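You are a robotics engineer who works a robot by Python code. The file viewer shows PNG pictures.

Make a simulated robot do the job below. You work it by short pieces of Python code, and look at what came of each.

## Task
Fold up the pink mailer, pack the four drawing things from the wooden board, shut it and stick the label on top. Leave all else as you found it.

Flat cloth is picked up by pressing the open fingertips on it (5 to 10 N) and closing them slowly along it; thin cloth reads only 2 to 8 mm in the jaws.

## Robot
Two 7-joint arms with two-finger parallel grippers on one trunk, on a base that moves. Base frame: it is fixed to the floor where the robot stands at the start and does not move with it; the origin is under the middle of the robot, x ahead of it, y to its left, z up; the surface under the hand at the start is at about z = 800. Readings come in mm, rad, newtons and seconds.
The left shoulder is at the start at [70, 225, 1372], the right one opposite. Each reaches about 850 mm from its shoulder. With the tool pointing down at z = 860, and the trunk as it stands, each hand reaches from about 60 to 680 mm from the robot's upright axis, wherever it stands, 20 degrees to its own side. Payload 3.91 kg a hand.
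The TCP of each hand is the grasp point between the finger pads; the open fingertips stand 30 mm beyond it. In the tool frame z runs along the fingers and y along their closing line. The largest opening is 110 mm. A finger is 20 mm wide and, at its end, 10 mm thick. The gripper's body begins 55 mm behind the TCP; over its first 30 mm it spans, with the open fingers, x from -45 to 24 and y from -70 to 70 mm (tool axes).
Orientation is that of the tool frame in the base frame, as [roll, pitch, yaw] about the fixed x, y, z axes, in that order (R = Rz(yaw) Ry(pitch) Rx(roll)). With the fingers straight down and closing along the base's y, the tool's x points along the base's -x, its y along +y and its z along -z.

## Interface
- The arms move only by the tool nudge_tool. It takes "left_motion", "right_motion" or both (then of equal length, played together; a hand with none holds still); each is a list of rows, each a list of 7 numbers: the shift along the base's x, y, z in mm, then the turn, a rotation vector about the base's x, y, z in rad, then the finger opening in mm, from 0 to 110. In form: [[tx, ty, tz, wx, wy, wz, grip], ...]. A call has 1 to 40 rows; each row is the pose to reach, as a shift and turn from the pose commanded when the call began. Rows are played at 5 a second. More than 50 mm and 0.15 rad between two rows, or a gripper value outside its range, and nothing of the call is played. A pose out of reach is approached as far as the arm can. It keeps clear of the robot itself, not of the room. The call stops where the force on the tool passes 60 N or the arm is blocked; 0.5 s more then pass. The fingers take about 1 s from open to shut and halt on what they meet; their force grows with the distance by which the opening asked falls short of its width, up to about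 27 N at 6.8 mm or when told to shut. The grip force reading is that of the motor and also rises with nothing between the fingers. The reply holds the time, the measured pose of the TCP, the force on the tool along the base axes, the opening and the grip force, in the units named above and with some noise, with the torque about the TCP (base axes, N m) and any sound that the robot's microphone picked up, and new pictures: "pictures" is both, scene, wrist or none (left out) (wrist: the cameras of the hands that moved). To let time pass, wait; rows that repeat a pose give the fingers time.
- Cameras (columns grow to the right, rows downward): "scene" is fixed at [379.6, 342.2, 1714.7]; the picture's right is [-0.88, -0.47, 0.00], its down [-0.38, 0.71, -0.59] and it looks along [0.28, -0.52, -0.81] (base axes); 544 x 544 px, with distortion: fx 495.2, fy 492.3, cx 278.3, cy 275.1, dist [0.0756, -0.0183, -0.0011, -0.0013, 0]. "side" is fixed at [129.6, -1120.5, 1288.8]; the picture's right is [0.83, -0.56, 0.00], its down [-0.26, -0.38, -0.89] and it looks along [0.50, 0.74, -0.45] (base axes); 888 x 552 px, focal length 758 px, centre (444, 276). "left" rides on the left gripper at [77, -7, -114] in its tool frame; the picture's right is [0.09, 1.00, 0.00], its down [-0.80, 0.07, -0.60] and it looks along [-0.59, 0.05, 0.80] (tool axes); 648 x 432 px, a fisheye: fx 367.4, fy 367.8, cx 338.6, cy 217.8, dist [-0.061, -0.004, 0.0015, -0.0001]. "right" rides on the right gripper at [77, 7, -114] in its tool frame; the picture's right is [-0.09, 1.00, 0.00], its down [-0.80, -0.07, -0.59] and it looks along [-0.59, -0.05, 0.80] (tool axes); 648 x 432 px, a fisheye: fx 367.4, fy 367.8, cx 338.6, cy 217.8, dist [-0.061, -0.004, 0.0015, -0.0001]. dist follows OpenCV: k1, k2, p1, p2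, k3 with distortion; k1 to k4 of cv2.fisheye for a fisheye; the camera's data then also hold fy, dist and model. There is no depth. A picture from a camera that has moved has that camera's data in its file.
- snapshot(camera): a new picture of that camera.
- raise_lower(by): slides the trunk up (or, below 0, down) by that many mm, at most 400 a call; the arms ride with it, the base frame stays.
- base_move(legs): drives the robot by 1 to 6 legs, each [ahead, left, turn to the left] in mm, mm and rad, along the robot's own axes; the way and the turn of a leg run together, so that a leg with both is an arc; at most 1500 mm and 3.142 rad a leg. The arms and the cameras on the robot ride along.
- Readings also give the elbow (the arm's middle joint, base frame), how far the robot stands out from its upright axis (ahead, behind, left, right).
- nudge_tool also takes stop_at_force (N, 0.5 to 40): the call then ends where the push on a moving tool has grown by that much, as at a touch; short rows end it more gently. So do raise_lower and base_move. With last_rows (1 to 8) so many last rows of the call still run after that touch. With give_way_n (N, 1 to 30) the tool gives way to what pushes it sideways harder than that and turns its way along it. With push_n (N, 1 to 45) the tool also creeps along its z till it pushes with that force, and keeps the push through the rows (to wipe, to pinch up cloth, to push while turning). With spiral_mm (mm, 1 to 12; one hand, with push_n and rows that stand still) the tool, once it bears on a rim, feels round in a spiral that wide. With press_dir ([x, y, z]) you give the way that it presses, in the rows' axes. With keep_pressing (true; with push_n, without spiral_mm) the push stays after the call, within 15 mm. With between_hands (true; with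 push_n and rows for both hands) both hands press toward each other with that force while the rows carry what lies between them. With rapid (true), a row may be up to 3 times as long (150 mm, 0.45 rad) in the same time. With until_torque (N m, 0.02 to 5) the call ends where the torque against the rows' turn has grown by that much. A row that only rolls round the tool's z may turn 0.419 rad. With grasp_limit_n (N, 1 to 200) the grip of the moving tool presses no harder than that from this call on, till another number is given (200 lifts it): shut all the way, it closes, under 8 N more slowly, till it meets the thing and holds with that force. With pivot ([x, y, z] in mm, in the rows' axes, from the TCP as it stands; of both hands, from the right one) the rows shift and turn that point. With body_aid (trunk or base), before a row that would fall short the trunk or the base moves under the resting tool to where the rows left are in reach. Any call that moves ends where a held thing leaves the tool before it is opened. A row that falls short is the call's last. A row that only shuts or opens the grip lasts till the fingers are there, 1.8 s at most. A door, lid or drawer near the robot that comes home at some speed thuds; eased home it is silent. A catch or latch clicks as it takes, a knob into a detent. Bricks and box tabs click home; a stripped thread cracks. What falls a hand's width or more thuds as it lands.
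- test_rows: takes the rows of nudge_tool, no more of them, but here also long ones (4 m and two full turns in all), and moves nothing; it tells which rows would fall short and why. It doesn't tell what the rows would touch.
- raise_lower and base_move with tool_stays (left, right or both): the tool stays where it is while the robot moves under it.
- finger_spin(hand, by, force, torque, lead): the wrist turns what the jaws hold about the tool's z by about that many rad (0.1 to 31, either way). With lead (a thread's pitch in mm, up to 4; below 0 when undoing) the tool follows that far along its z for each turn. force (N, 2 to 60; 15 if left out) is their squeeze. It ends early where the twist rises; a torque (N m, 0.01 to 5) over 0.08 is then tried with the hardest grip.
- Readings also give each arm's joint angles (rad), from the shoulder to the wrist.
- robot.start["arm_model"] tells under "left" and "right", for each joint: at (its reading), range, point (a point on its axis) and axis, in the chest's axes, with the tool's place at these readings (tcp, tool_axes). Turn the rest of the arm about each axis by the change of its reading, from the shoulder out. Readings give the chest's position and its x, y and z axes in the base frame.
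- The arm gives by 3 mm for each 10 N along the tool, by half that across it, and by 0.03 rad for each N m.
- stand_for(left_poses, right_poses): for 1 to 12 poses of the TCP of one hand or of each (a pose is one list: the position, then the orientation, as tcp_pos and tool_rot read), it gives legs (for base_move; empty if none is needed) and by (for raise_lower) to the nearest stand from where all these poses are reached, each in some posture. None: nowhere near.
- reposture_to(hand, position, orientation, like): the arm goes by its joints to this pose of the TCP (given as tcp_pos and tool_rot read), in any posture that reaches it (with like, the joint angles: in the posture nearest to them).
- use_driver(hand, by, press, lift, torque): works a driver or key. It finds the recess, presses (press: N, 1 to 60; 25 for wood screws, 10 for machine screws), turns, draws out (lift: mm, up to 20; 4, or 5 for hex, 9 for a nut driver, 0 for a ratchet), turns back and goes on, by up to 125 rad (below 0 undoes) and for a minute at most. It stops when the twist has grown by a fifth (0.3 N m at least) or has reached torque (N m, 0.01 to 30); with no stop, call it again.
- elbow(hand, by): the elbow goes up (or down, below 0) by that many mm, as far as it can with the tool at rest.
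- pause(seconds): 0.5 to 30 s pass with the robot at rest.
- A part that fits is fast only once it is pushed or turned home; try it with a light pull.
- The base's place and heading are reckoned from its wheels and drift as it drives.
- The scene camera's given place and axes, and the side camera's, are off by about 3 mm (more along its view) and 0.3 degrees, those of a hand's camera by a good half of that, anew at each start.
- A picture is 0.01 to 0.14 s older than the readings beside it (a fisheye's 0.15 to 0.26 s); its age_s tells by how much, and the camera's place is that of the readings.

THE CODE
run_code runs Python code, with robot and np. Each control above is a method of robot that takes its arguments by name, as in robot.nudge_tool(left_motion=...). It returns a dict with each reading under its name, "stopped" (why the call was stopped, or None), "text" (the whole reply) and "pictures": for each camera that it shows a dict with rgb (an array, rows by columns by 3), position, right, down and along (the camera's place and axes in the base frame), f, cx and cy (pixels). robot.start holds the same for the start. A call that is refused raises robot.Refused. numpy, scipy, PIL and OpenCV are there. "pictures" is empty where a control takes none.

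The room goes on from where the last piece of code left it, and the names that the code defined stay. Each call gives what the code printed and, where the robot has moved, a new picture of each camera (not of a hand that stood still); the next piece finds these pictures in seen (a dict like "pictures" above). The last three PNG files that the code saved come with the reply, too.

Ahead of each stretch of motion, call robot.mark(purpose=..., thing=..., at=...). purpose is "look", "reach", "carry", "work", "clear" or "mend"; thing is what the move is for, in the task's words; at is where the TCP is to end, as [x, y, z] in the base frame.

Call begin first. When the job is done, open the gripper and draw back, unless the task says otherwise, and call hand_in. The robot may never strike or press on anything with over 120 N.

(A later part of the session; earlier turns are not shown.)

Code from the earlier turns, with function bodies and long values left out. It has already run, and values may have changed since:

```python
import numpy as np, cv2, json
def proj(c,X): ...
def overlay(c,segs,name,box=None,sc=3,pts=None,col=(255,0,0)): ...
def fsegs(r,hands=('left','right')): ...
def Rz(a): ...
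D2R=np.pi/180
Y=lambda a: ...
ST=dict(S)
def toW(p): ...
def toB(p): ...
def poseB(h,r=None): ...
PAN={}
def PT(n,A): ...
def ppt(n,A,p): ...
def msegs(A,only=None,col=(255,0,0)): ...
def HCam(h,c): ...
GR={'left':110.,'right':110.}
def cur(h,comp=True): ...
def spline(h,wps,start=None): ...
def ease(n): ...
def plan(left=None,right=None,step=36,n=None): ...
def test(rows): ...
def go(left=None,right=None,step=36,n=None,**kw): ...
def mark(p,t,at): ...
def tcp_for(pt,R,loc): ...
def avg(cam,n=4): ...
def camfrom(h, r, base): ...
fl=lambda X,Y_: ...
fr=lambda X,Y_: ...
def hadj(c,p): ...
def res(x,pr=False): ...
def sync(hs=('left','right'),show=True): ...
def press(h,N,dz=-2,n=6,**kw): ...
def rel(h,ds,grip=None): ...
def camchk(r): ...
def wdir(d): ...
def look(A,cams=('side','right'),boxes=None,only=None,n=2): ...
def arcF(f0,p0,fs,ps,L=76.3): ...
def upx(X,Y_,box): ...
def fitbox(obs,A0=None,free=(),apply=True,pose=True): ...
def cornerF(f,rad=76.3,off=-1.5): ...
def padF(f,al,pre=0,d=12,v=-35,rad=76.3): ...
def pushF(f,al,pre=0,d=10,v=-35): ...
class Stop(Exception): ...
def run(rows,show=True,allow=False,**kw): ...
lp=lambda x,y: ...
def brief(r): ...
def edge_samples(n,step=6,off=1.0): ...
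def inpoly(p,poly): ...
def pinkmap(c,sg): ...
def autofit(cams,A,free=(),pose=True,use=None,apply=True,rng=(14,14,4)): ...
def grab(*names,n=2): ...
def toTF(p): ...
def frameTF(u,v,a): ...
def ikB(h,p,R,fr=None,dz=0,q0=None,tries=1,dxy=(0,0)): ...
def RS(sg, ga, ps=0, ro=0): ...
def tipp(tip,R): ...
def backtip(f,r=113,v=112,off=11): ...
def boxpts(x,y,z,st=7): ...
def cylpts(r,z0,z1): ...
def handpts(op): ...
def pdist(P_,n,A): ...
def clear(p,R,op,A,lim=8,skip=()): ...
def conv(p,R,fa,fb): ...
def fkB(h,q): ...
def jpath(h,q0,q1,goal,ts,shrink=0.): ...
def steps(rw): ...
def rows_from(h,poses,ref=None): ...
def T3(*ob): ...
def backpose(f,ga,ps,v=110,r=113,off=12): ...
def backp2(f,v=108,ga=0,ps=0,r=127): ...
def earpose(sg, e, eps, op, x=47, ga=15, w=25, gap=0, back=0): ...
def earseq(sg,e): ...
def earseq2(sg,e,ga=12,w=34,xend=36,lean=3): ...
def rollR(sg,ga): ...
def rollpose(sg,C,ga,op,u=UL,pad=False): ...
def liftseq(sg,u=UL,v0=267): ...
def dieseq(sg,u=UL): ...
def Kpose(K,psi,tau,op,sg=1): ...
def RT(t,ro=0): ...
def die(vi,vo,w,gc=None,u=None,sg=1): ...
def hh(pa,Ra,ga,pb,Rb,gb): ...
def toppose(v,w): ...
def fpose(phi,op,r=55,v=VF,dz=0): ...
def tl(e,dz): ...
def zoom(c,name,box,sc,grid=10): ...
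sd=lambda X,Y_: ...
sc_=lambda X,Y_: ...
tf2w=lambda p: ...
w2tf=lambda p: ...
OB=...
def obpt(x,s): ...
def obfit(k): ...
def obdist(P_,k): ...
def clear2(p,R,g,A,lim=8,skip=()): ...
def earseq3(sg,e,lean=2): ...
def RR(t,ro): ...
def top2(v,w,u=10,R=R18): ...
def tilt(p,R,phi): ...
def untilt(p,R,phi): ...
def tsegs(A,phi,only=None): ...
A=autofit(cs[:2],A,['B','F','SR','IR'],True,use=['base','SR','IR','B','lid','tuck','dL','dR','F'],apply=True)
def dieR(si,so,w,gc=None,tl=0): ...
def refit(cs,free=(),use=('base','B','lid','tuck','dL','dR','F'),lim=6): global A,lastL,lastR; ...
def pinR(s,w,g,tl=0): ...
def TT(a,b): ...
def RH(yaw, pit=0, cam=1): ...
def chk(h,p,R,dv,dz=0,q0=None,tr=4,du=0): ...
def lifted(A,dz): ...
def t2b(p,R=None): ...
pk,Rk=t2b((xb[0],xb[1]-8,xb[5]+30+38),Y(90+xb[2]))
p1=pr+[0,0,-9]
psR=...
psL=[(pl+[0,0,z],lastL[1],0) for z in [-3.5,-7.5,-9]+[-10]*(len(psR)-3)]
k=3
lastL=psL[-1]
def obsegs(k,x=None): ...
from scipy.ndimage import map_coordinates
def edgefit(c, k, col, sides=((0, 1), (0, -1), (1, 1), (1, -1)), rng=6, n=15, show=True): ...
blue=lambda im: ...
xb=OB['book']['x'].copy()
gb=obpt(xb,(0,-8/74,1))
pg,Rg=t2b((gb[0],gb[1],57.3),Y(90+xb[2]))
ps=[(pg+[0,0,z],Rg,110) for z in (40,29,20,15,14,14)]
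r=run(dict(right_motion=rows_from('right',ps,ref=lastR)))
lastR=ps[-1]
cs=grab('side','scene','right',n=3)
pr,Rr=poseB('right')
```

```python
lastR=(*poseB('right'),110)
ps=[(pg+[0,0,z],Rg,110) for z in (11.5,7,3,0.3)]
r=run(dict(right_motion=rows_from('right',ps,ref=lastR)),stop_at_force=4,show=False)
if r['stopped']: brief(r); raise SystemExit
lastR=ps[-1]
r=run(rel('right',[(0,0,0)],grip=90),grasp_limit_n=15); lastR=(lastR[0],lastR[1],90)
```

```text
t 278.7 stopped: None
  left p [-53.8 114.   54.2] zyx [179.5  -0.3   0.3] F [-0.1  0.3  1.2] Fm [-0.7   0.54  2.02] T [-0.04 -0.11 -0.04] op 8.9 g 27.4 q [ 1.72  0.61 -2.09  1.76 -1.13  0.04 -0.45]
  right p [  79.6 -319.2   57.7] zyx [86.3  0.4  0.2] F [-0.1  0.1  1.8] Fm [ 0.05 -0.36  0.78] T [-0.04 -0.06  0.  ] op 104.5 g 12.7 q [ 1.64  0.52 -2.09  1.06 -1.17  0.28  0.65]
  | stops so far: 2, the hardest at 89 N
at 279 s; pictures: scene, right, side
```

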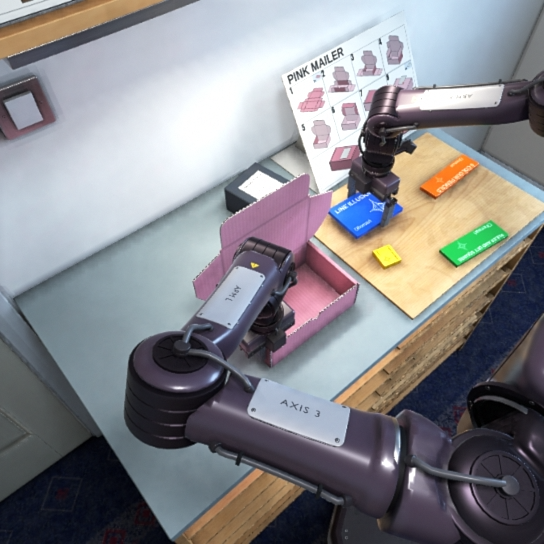

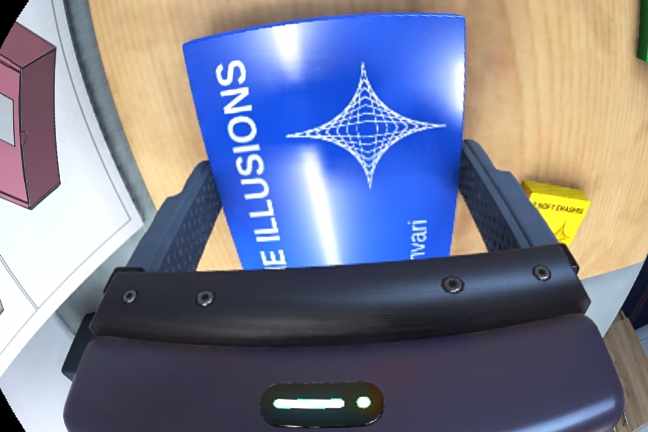

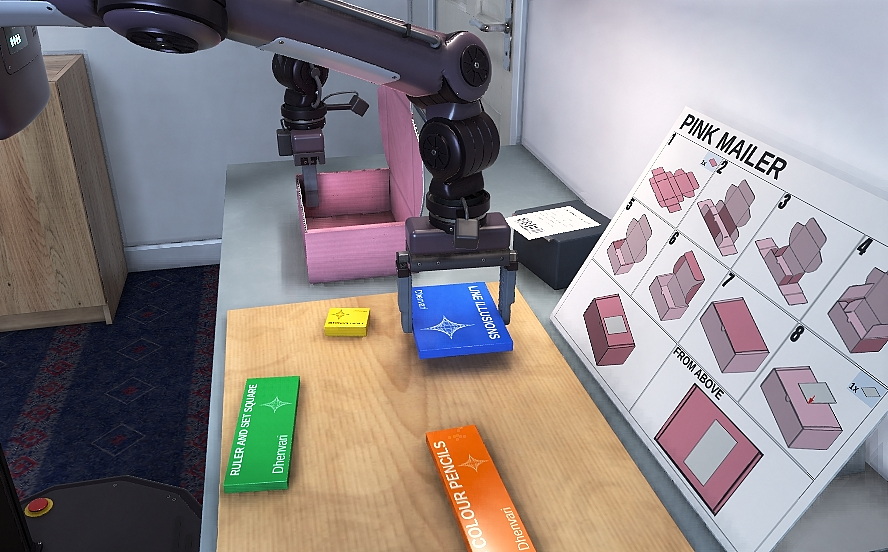

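```python
def boxdist(P_,A,skip=()): return min((round(float(pdist(P_,n,A).min()),1),n) for n in PAN if n not in skip)
def heldpts(k,dv,dz):
    x=OB[k]['x']; return boxpts((dv-x[4]/2,dv+x[4]/2),(-x[3]/2,x[3]/2),(dz-x[6],dz),6)
from scipy.spatial import cKDTree
def check(ps,held=None,lim=12,skip=()):
    pl,Rl=poseB('left'); TL=cKDTree(np.vstack([v@Rl.T+pl for v in handpts(9).values()]))
    for i,(p,R,g) in enumerate(ps):
        s=''
        if held is not None: P_=held@R.T+p; s=(boxdist(P_,A),round(TL.query(P_)[0].min()))
        print(i,p.round(0),round(g),clear2(p,R,g,A,lim,skip),round(TL.query(np.vstack([v@R.T+p for v in handpts(g).values()]))[0].min()),s)
HB=heldpts('book',-8,31.2); OB['book']['gone']=True
Rq=Y(90); GR['right']=104.5
wps=[(pg+[-2,0,22],Rg,104.5),(np.array([30,-305,108.]),Y(88),104.5),(np.array([-3,-262,120.]),Rq,104.5),(np.array([-6,-150,121.]),Rq,104.5),(np.array([-3,-30,118.]),Rq,104.5)]
f,L=spline('right',wps,start=lastR[:2]); n=17; GR['right']=90
ps=[f(t) for t in ease(n)]; ps+=[ps[-1]]
check(ps,HB,10)
rw=rows_from('right',[(p,R,90) for p,R,g in ps],ref=lastR); print(steps(rw)); print(robot.test_rows(right_motion=rw)['text'])
```

```text
0 [  80. -319.   68.] 104 [] 345 ((100.2, 'dR'), 307)
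1 [  76. -319.   84.] 104 [] 344 ((91.0, 'dR'), 303)
2 [  56. -314.   97.] 104 [] 336 ((80.8, 'dR'), 294)
3 [  33. -306.  107.] 104 [] 323 ((69.9, 'dR'), 284)
4 [  14. -293.  114.] 104 [] 308 ((54.8, 'dR'), 271)
5 [  -0. -272.  119.] 104 [] 286 ((39.3, 'dR'), 251)
6 [  -4. -251.  120.] 104 [] 265 ((29.1, 'dR'), 229)
7 [  -5. -228.  121.] 104 [] 243 ((26.1, 'dR'), 207)
8 [  -5. -203.  121.] 104 [] 219 ((14.9, 'TR'), 182)
9 [  -6. -179.  121.] 104 [] 195 ((12.9, 'TR'), 157)
10 [  -6. -154.  121.] 104 [] 171 ((12.9, 'TR'), 133)
11 [  -6. -130.  121.] 104 [] 148 ((12.8, 'TR'), 109)
12 [  -6. -106.  121.] 104 [] 125 ((12.4, 'TR'), 85)
13 [ -5. -82. 120.] 104 [('f-m', 'lid', 9.8)] 102 ((11.8, 'TR'), 62)
14 [ -4. -59. 119.] 104 [('f-m', 'lid', 9.1)] 80 ((11.0, 'TR'), 39)
15 [ -3. -40. 118.] 104 [('f-', 'lid', 9.7), ('f-m', 'lid', 8.3)] 62 ((12.1, 'TR'), 21)
16 [ -3. -30. 118.] 104 [('f-', 'lid', 9.3), ('f-m', 'lid', 7.8)] 53 ((18.1, 'IR'), 14)
17 [ -3. -30. 118.] 104 [('f-', 'lid', 9.3), ('f-m', 'lid', 7.8)] 53 ((18.1, 'IR'), 14)
(np.float64(26.8543541267764), np.float64(0.015000586376122))
every row is in reach
at 279 s; pictures: scene, side
```

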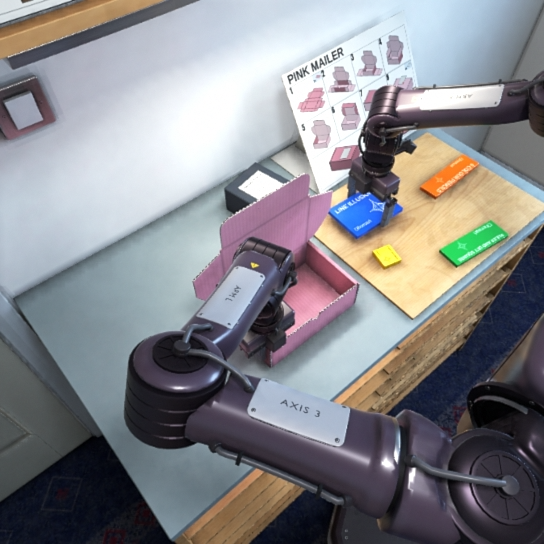

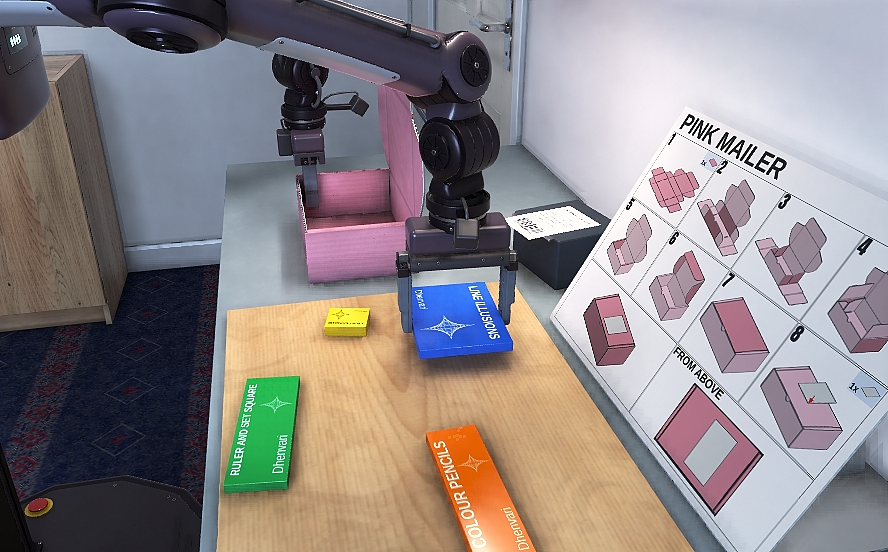

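```python
mark('carry','book',(-1,-3,31))
r=run(dict(right_motion=rw)); lastR=(ps[-1][0],ps[-1][1],90)
cs=grab('side','scene','right','left',n=2)
autofit(cs[:2],A,(),True,use=['base','B','lid','tuck','dL','dR','F','SR'],apply=False)
overlay(cs[2],msegs(A,['F','B','SR','lid','base']),'c.png',None,2.2,col=(0,255,0))
overlay(cs[0],msegs(A,['F','B','SR','lid','base'])+fsegs(ST),'a.png',(260,100,460,300),5,col=(0,255,0))
```

```text
t 283.3 stopped: None
  left p [-53.5 116.6  54.5] zyx [179.5  -0.2   0.3] F [-1.3  0.1  4.7]  T [-0.04 -0.51  0.  ] op 8.9 g 27.1 q [ 1.72  0.61 -2.09  1.76 -1.13  0.04 -0.45]
  right p [ -3.6 -30.7 119.2] zyx [89.9  0.2  0. ] F [ 0.6  0.  -1.5]  T [-0.01  0.01 -0.01] op 104.5 g 12.9 q [ 1.76  0.05 -1.97  1.3  -1.24  0.29  1.26]
  | stops so far: 2, the hardest at 89 N
autofit shift [-0.71  2.11 -0.4 ] {} -104
at 283 s; pictures: scene, right, side, c.png, a.png
```

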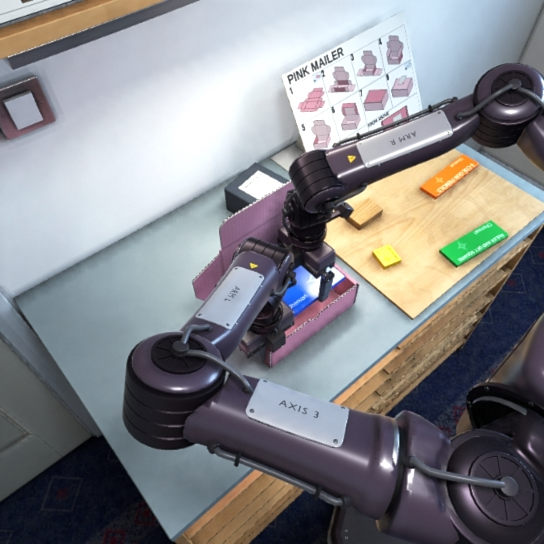

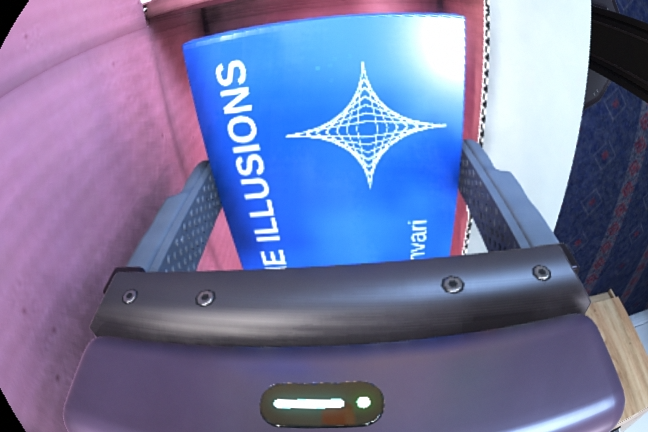

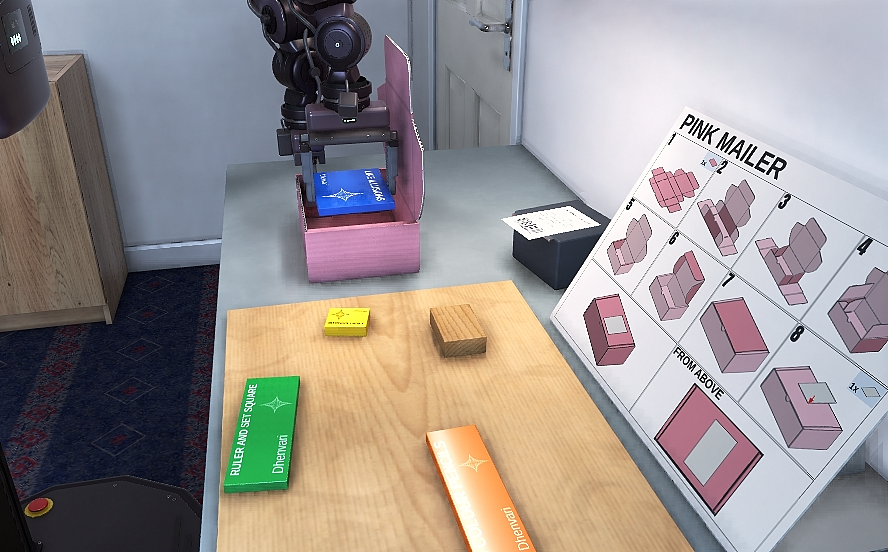

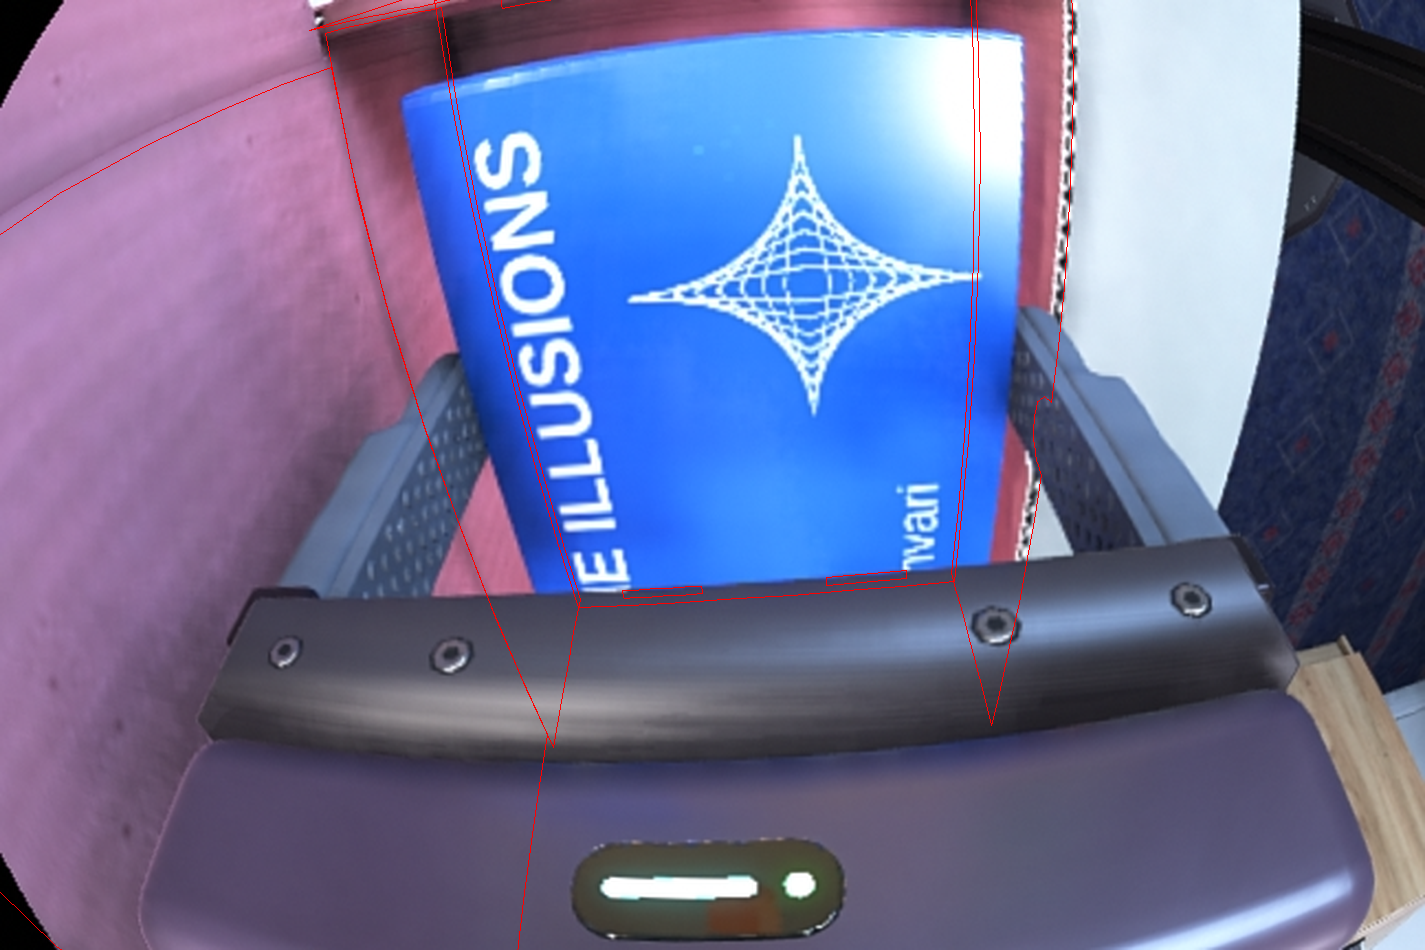

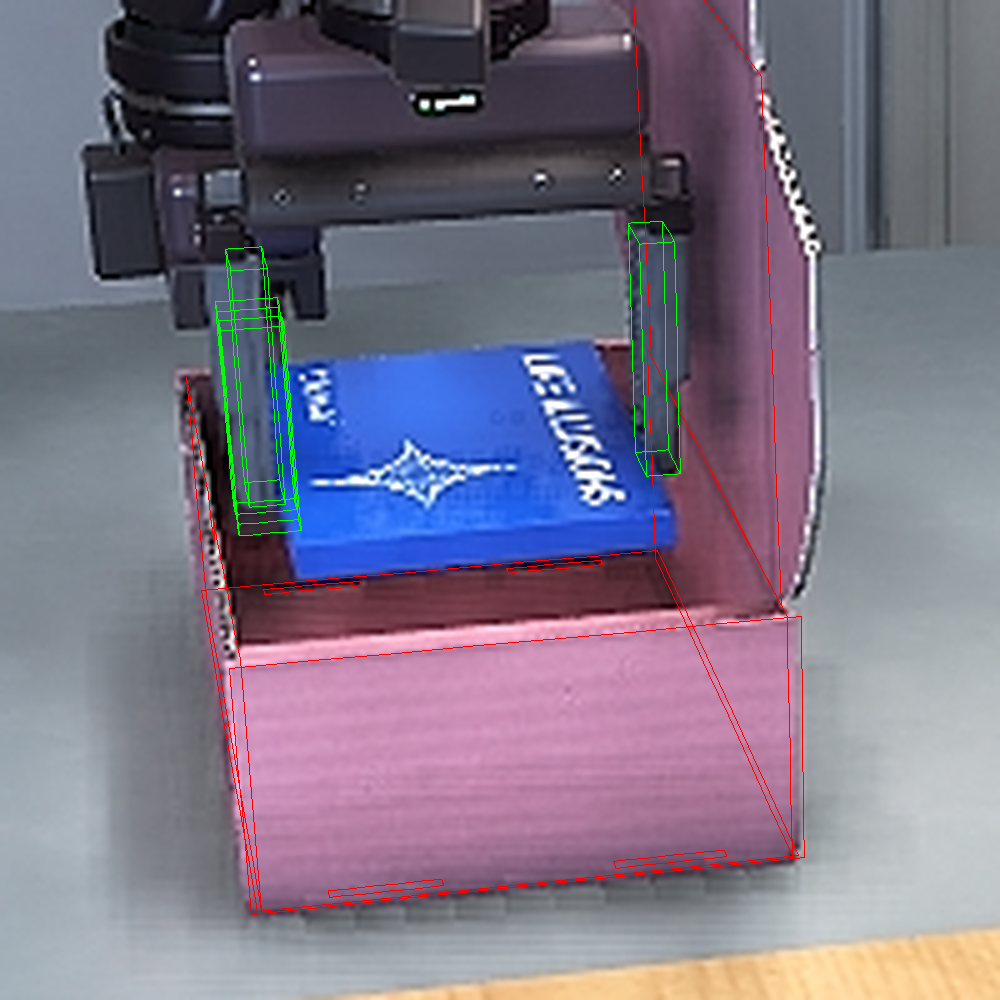

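```python
lastR=(*poseB('right'),90)
ps=[(np.array(p,float),Y(89.7),90) for p in [(-2,-27,112),(-.5,-20,97),(0,-11,78),(0,-4,59),(0,-1.5,45),(0,-1,37),(0,-1,33),(0,-1,31)]]
check(ps,HB,5)
r=run(dict(right_motion=rows_from('right',ps,ref=lastR))); lastR=ps[-1]
cs=grab('side','scene','right',n=2)
overlay(cs[0],obsegs('green')+obsegs('orange')+obsegs('yellow'),'a.png',(200,290,560,552),3.8)
overlay(cs[1],obsegs('green')+obsegs('orange')+obsegs('yellow'),'b.png',(360,140,530,290),7)
```

```text
0 [ -2. -27. 112.] 90 [] 51 ((17.7, 'IR'), 19)
1 [ -0. -20.  97.] 90 [] 40 ((21.6, 'F'), 32)
2 [  0. -11.  78.] 90 [] 31 ((21.6, 'B'), 26)
3 [ 0. -4. 59.] 90 [] 24 ((21.7, 'B'), 21)
4 [ 0. -2. 45.] 90 [] 22 ((13.6, 'base'), 21)
5 [ 0. -1. 37.] 90 [] 22 ((5.6, 'base'), 22)
6 [ 0. -1. 33.] 90 [('f+', 'base', 2.8), ('f-', 'base', 2.8)] 22 ((1.6, 'base'), 23)
7 [ 0. -1. 31.] 90 [('f+', 'table', 3.6), ('f+', 'base', 0.8), ('f-', 'table', 3.6), ('f-', 'base', 0.8)] 22 ((-0.4, 'base'), 24)
t 285.0 stopped: None
  left p [-53.3 116.6  54.5] zyx [179.6  -0.1   0.4] F [-2.4 -0.2  4.4]  T [-0.06 -0.74  0.01] op 8.9 g 27.0 q [ 1.72  0.61 -2.08  1.75 -1.13  0.04 -0.45]
  right p [-1.  -1.4 31.7] zyx [89.9  0.   0. ] F [ 1.  -0.   3.1]  T [-0.    0.28  0.01] op 104.5 g 12.4 q [ 1.59 -0.11 -2.08  1.08 -1.12  0.25  1.24]
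  | stops so far: 2, the hardest at 89 N
at 285 s; pictures: scene, right, side, a.png, b.png
```

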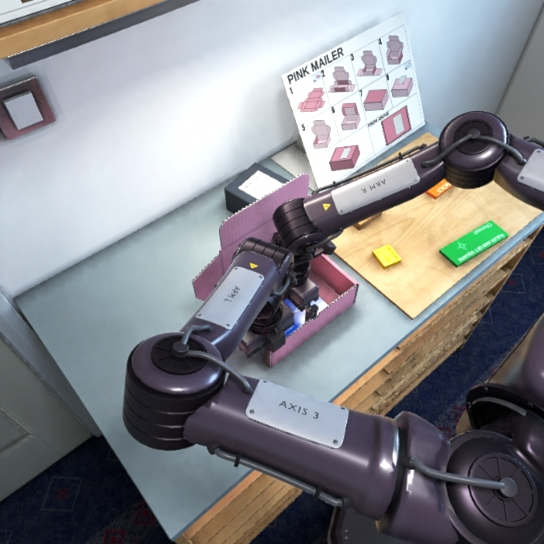

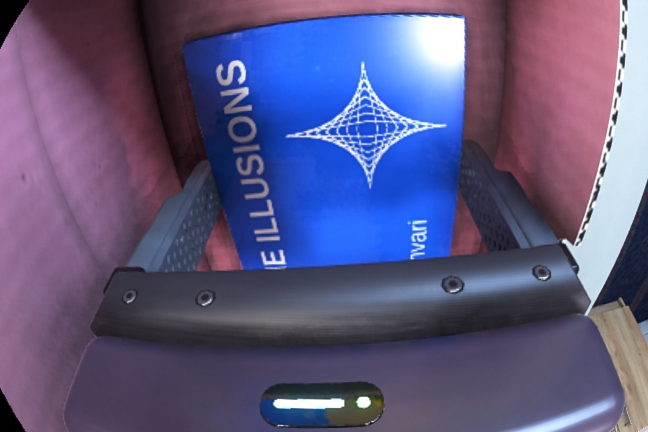

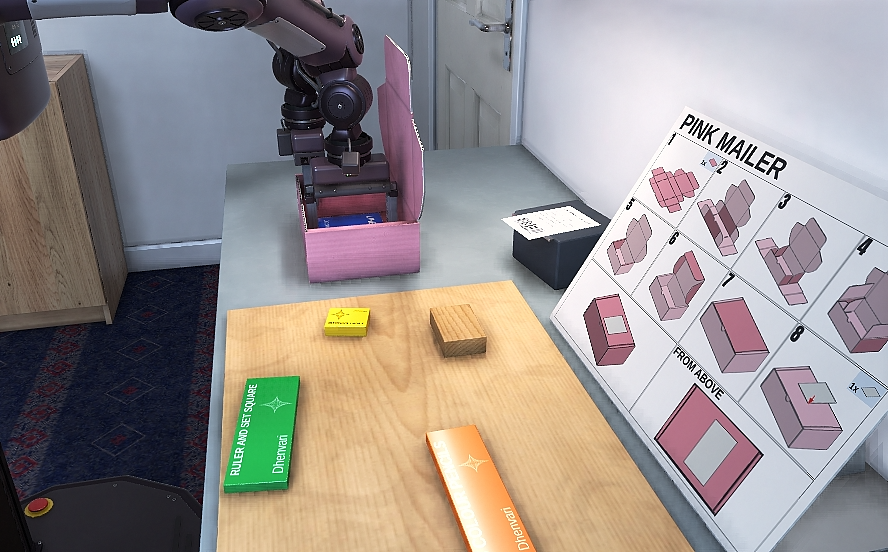

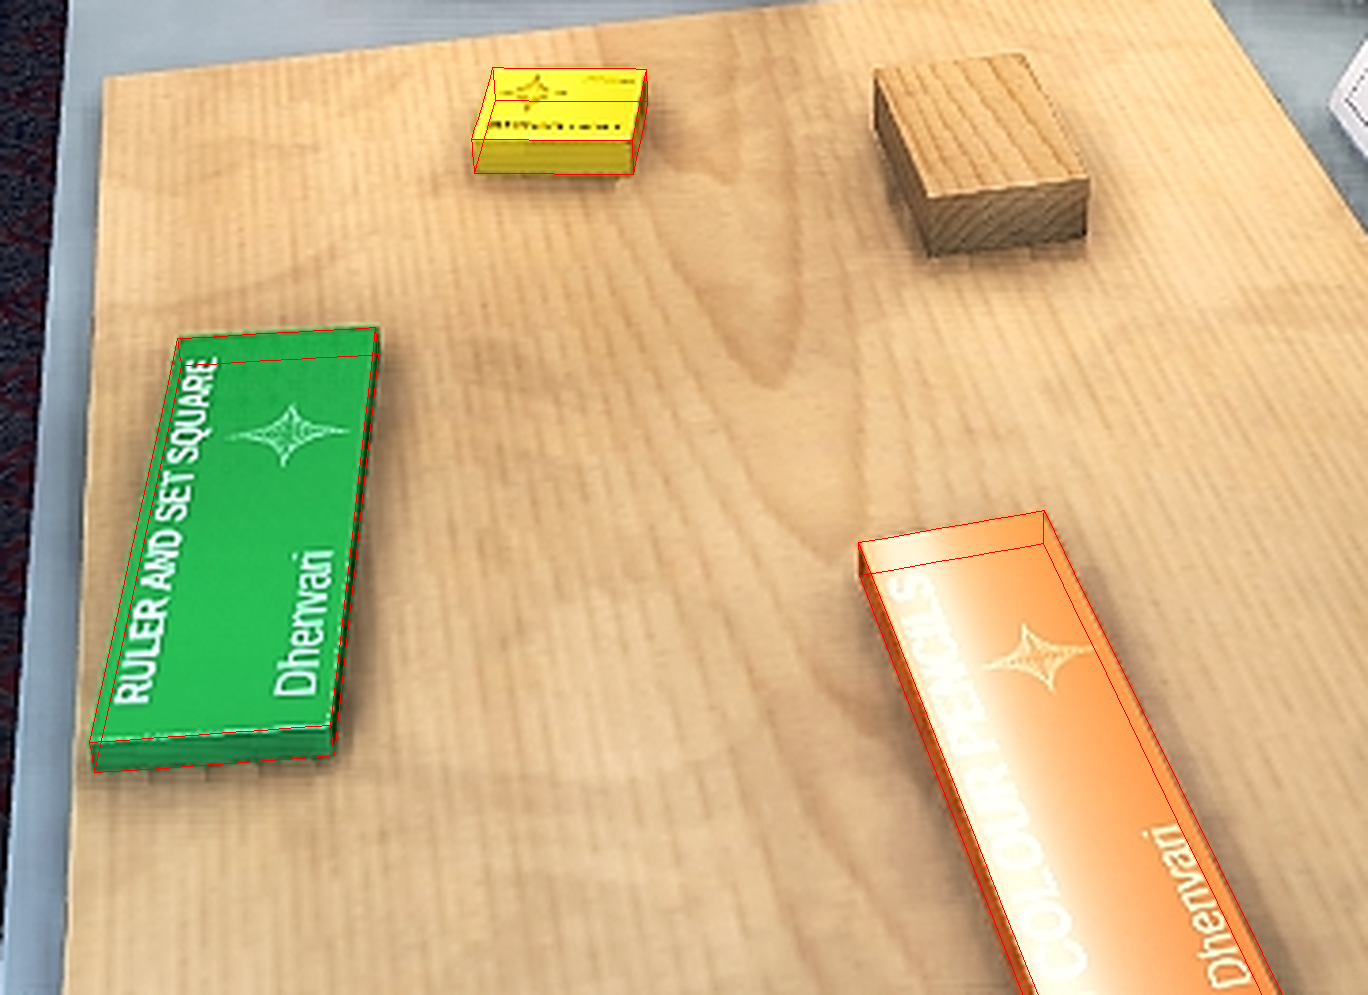

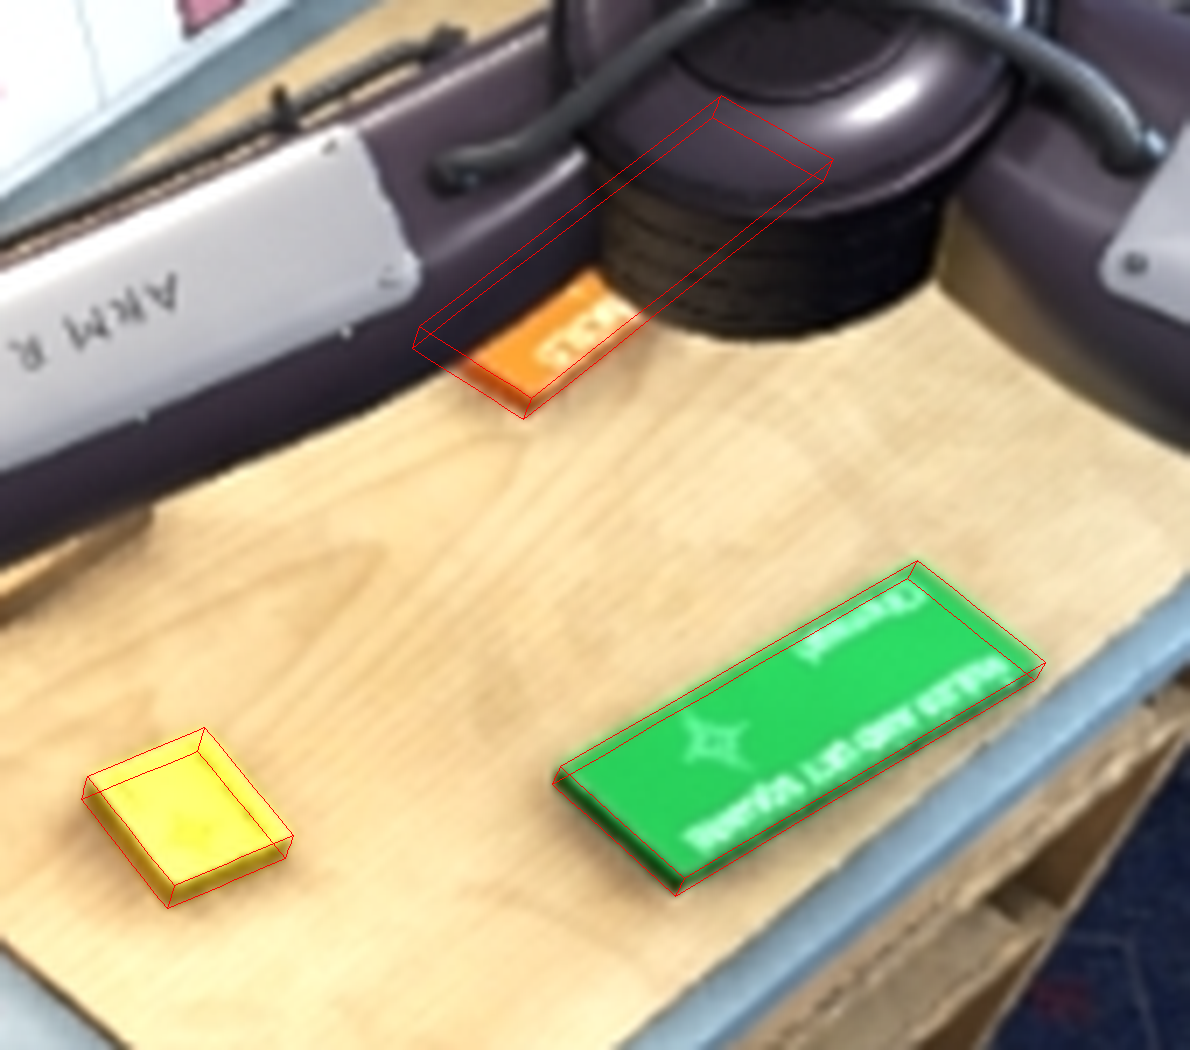

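```python
OB['block']={'x':np.array([119.5,-439,-3.1,52,76,26.5,21.5])}
def over(k,off,w): x=OB[k]['x']; g=obpt(x,(0,off/(x[4]/2),1)); return t2b((g[0],g[1],w),Y(90+x[2]))
ph,Rh=over('green',-8,62)
p0=np.array(lastR[0]); GR['right']=110
wps=[(p0+[0,0,25],None,110),(np.array([-1,-16,96.]),None,110),(np.array([-3,-60,124.]),None,100),(np.array([-14,-160,126.]),Y(89),80),(np.array([-85,-330,105.]),Y(85),74),(ph+[3,12,14],Rh,74),(ph,Rh,74)]
f,L=spline('right',wps,start=lastR[:2]); n=21; GR['right']=90
ps=[(p0+[0,0,.5],lastR[1],110),(p0+[0,0,.8],lastR[1],110),(p0+[0,0,1.2],lastR[1],110)]+[f(t) for t in ease(n)]; ps+=[ps[-1]]
check(ps,None,5)
rw=rows_from('right',ps,ref=lastR); print(steps(rw)); t=robot.test_rows(right_motion=rw)['text']; print(t)
assert 'every row' in t
mark('reach','ruler and set square',ph)
r=run(dict(right_motion=rw)); lastR=ps[-1]
cs=grab('side','scene','right',n=2)
green=lambda im:im[...,1]-im[...,0]
o=edgefit(cs[2],'green',green,rng=5)
overlay(cs[2],obsegs('green')+fsegs(ST,('right',)),'c.png',None,2.2,col=(0,255,0))
```

```text
0 [ 0. -1. 32.] 110 [('f+', 'table', 4.1), ('f+', 'base', 1.3), ('f+m', 'F', 4.6), ('f-', 'table', 4.1), ('f-', 'base', 1.3), ('f-m', 'B', 4.2), ('f-m', 'lid', 3.6)] 21 
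1 [ 0. -1. 32.] 110 [('f+', 'table', 4.4), ('f+', 'base', 1.6), ('f+m', 'F', 4.6), ('f-', 'table', 4.4), ('f-', 'base', 1.6), ('f-m', 'B', 4.2), ('f-m', 'lid', 3.6)] 21 
2 [ 0. -1. 32.] 110 [('f+', 'table', 4.8), ('f+', 'base', 2.0), ('f+m', 'F', 4.6), ('f-', 'table', 4.8), ('f-', 'base', 2.0), ('f-m', 'B', 4.3), ('f-m', 'lid', 3.6)] 21 
3 [ 0. -1. 43.] 110 [('f-', 'lid', 4.9), ('f-m', 'lid', 3.4)] 21 
4 [-0. -2. 65.] 110 [('f-', 'lid', 4.5), ('f-m', 'lid', 3.1)] 22 
5 [ -1. -13.  92.] 110 [('f-', 'lid', 4.8), ('f-m', 'lid', 3.3)] 33 
6 [ -2. -33. 112.] 106 [] 57 
7 [ -3. -60. 124.] 100 [] 82 
8 [ -5. -87. 125.] 94 [] 108 
9 [  -8. -116.  126.] 89 [] 135 
10 [ -12. -145.  126.] 83 [] 163 
11 [ -16. -172.  126.] 80 [] 190 
12 [ -24. -199.  124.] 79 [] 216 
13 [ -34. -226.  122.] 78 [] 241 
14 [ -46. -252.  118.] 77 [] 265 
15 [ -59. -278.  114.] 76 [] 290 
16 [ -72. -303.  110.] 75 [] 315 
17 [ -84. -329.  105.] 74 [] 340 
18 [ -98. -354.  101.] 74 [] 366 
19 [-114. -380.   96.] 74 [] 393 
20 [-129. -405.   90.] 74 [] 419 
21 [-141. -428.   82.] 74 [] 443 
22 [-146. -444.   72.] 74 [] 459 
23 [-148. -451.   62.] 74 [] 467 
24 [-148. -451.   62.] 74 [] 467 
(np.float64(30.43273284046515), np.float64(0.010722326312409835))
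every row is in reach
t 292.4 stopped: None
  left p [-53.  114.2  54.5] zyx [179.6   0.1   0.4] F [0.2 0.3 0.9]  T [-0.02  0.17 -0.04] op 8.9 g 27.1 q [ 1.73  0.61 -2.08  1.75 -1.14  0.05 -0.45]
  right p [-147.2 -449.5   61.1] zyx [82.9  0.   0.4] F [ 0.3 -0.7  0.5]  T [-0.02  0.    0.  ] op 74.4 g 0.0 q [ 1.95  1.44 -2.26  1.95 -1.25 -0.07  0.61]
  | stops so far: 2, the hardest at 89 N
green axis 0 side 1 offset 1.53 slope 0.23 deg n 15 sd 0.10
green axis 0 side -1 offset -0.25 slope -0.28 deg n 15 sd 0.09
at 292 s; pictures: scene, right, side, c.png
```

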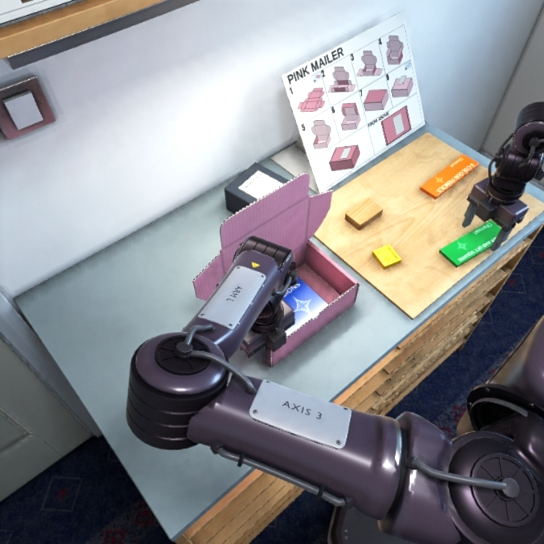

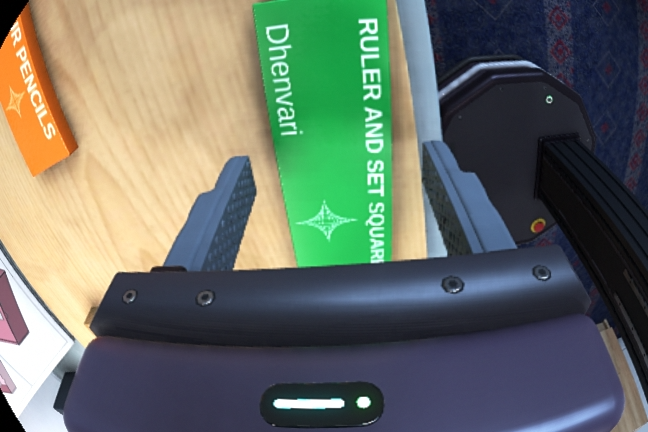

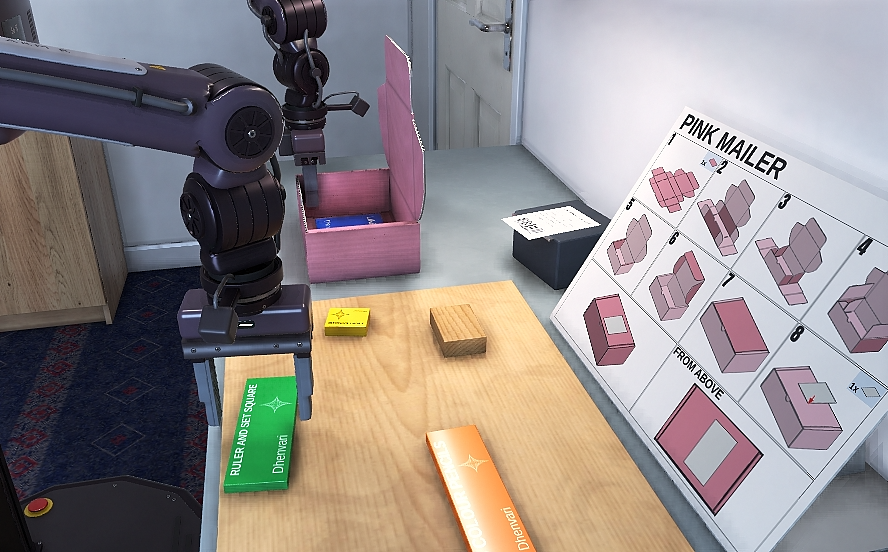

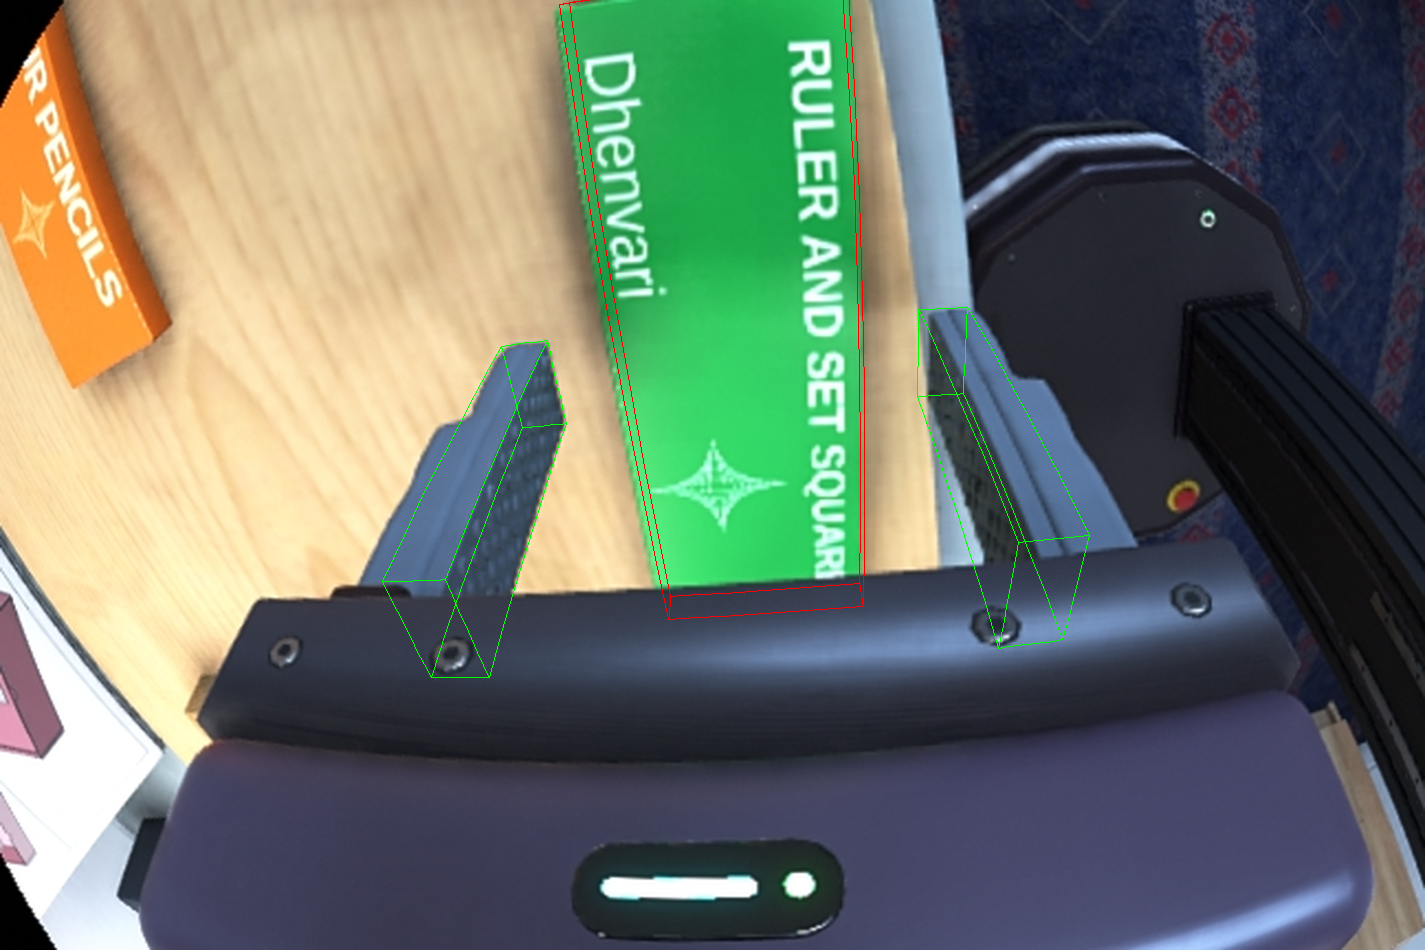

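```python
OB['green']['x'][0]+=.9; OB['green']['x'][2]-=.25
pg,Rg=over('green',-8,36.8)
lastR=(*poseB('right'),74)
ps=[(pg+[0,0,z],Rg,g) for z,g in ((17,74),(8,70),(2.5,66),(0,66))]
mark('reach','ruler and set square',pg)
r=run(dict(right_motion=rows_from('right',ps,ref=lastR)),show=False); lastR=ps[-1]
r=run(rel('right',[(0,0,0)],grip=40),grasp_limit_n=15); lastR=(lastR[0],lastR[1],40)
```

```text
t 294.3 stopped: None
  left p [-53.1 114.3  54.5] zyx [179.6   0.1   0.4] F [0.1 0.5 1.7] Fm [-0.04  0.51  1.83] T [-0.04  0.18  0.  ] op 8.9 g 26.8 q [ 1.73  0.61 -2.08  1.75 -1.14  0.05 -0.45]
  right p [-148.9 -452.4   35.5] zyx [82.3 -0.2  0. ] F [-0.7  0.2 -0.1] Fm [-0.23 -0.    0.34] T [-0.05  0.01 -0.01] op 54.5 g 14.6 q [ 1.88  1.41 -2.28  1.92 -1.17 -0.09  0.6 ]
  | stops so far: 2, the hardest at 89 N
at 294 s; pictures: scene, right, side
```

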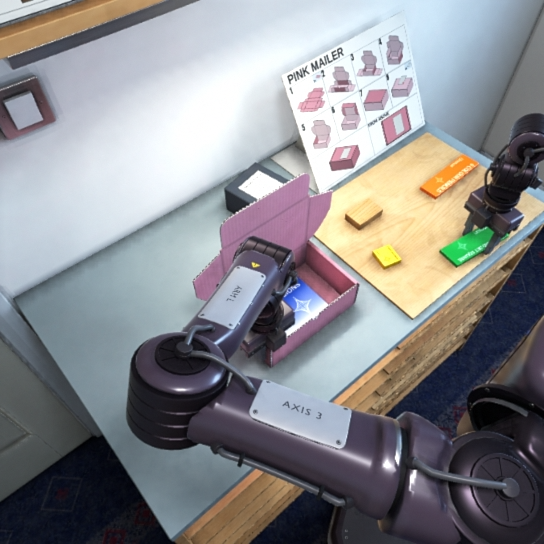

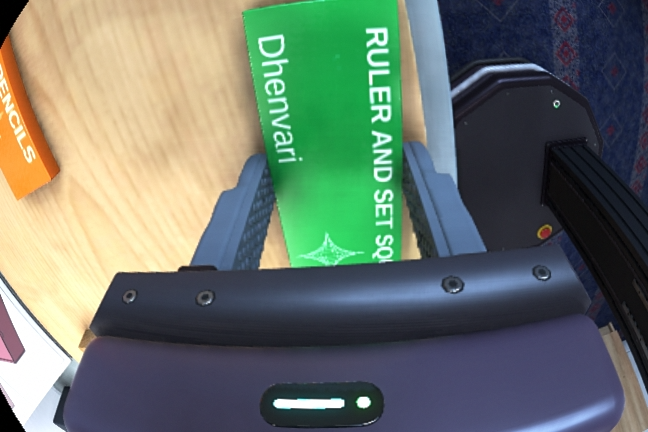

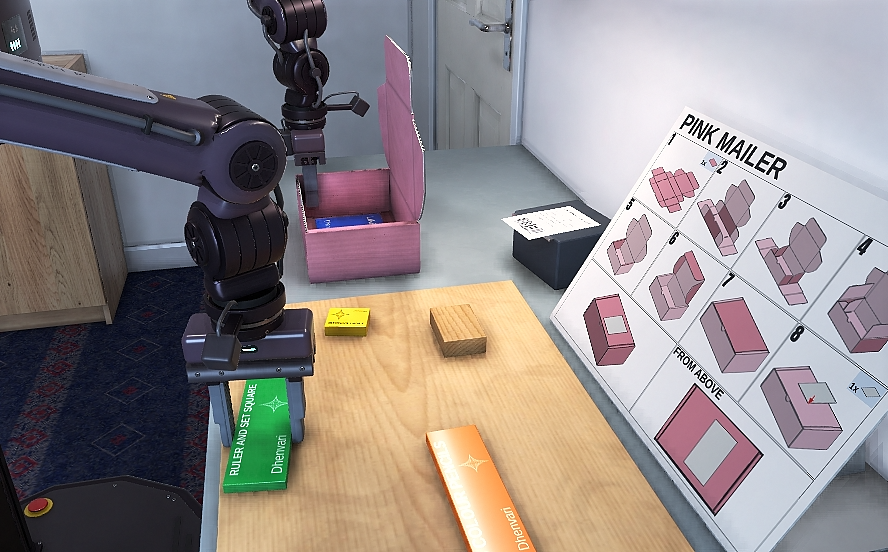

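```python
def carry(k,target,off=-8,via=None,gw=None,n=None,vin=-32,show=True):
    global lastR
    pr,Rr=poseB('right'); x=OB[k]['x']; wb=x[5]-x[6]; dz=pr[2]-wb; g=GR['right']; op=ST['right_opening']
    H=heldpts(k,off,dz); OB[k]['gone']=True; Rq=Y(89.6)
    T=np.array([target[0],target[1]+off,target[2]+dz])
    wps=[(pr+[0,0,18],Rr,op)]+[(np.array(v[:3],float),Y(v[3]),op) for v in via]+[(np.array([T[0]-3,-110,dz+91]),Rq,op),(np.array([T[0],vin,dz+87]),Rq,op),(np.array([T[0],T[1]+(vin-T[1])*.3,dz+60]),Rq,op),(T+[0,0,12],Rq,op)]
    GR['right']=op; f,L=spline('right',wps,start=(pr,Rr)); GR['right']=g
    n=n or int(L/30)+2; ps=[f(t) for t in ease(n)]+[(T+[0,0,z],Rq,op) for z in(6,2.5,0)]
    if show: check(ps,H,8)
    rw=rows_from('right',[(p,R,g) for p,R,_ in ps],ref=(pr,Rr)); print(steps(rw),robot.test_rows(right_motion=rw)['text'])
    return rw,(T,Rq,g)
rw,end=carry('green',(3,8,11.2),via=[(-120,-400,92,84),(-40,-270,120,88)])
```

```text
0 [-149. -452.   48.] 54 [] 466 ((248.5, 'SR'), 436)
1 [-146. -446.   67.] 54 [] 459 ((241.9, 'SR'), 426)
2 [-131. -420.   84.] 54 [] 432 ((214.0, 'SR'), 397)
3 [-116. -393.   94.] 54 [] 404 ((185.6, 'SR'), 367)
4 [-100. -369.  103.] 54 [] 379 ((159.9, 'SR'), 341)
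5 [ -83. -344.  110.] 54 [] 354 ((133.9, 'SR'), 315)
6 [ -65. -319.  115.] 54 [] 328 ((107.8, 'SR'), 288)
7 [ -50. -292.  119.] 54 [] 303 ((82.1, 'SR'), 262)
8 [ -38. -265.  120.] 54 [] 276 ((56.2, 'SR'), 235)
9 [ -28. -237.  121.] 54 [] 249 ((30.6, 'SR'), 207)
10 [ -19. -208.  121.] 54 [] 221 ((14.0, 'TR'), 178)
11 [ -11. -178.  121.] 54 [] 193 ((13.7, 'TR'), 148)
12 [  -4. -147.  122.] 54 [] 164 ((14.0, 'TR'), 118)
13 [  -1. -117.  122.] 54 [] 136 ((14.2, 'TR'), 88)
14 [  1. -86. 121.] 54 [] 106 ((13.7, 'TR'), 57)
15 [  3. -54. 120.] 54 [] 76 ((12.3, 'TR'), 26)
16 [  3. -27. 116.] 54 [] 52 ((12.6, 'IR'), 16)
17 [ 3. -9. 90.] 54 [] 28 ((26.4, 'IR'), 23)
18 [ 3. -2. 67.] 54 [] 21 ((21.2, 'IL'), 20)
19 [ 3.  0. 54.] 54 [] 19 ((19.5, 'IL'), 21)
20 [ 3.  0. 48.] 54 [] 19 ((17.0, 'base'), 21)
21 [ 3.  0. 44.] 54 [] 20 ((13.5, 'base'), 21)
22 [ 3.  0. 42.] 54 [] 20 ((11.0, 'base'), 21)
(np.float64(34.343612873960055), np.float64(0.013704121638548967)) every row is in reach
at 294 s; pictures: scene, side
```

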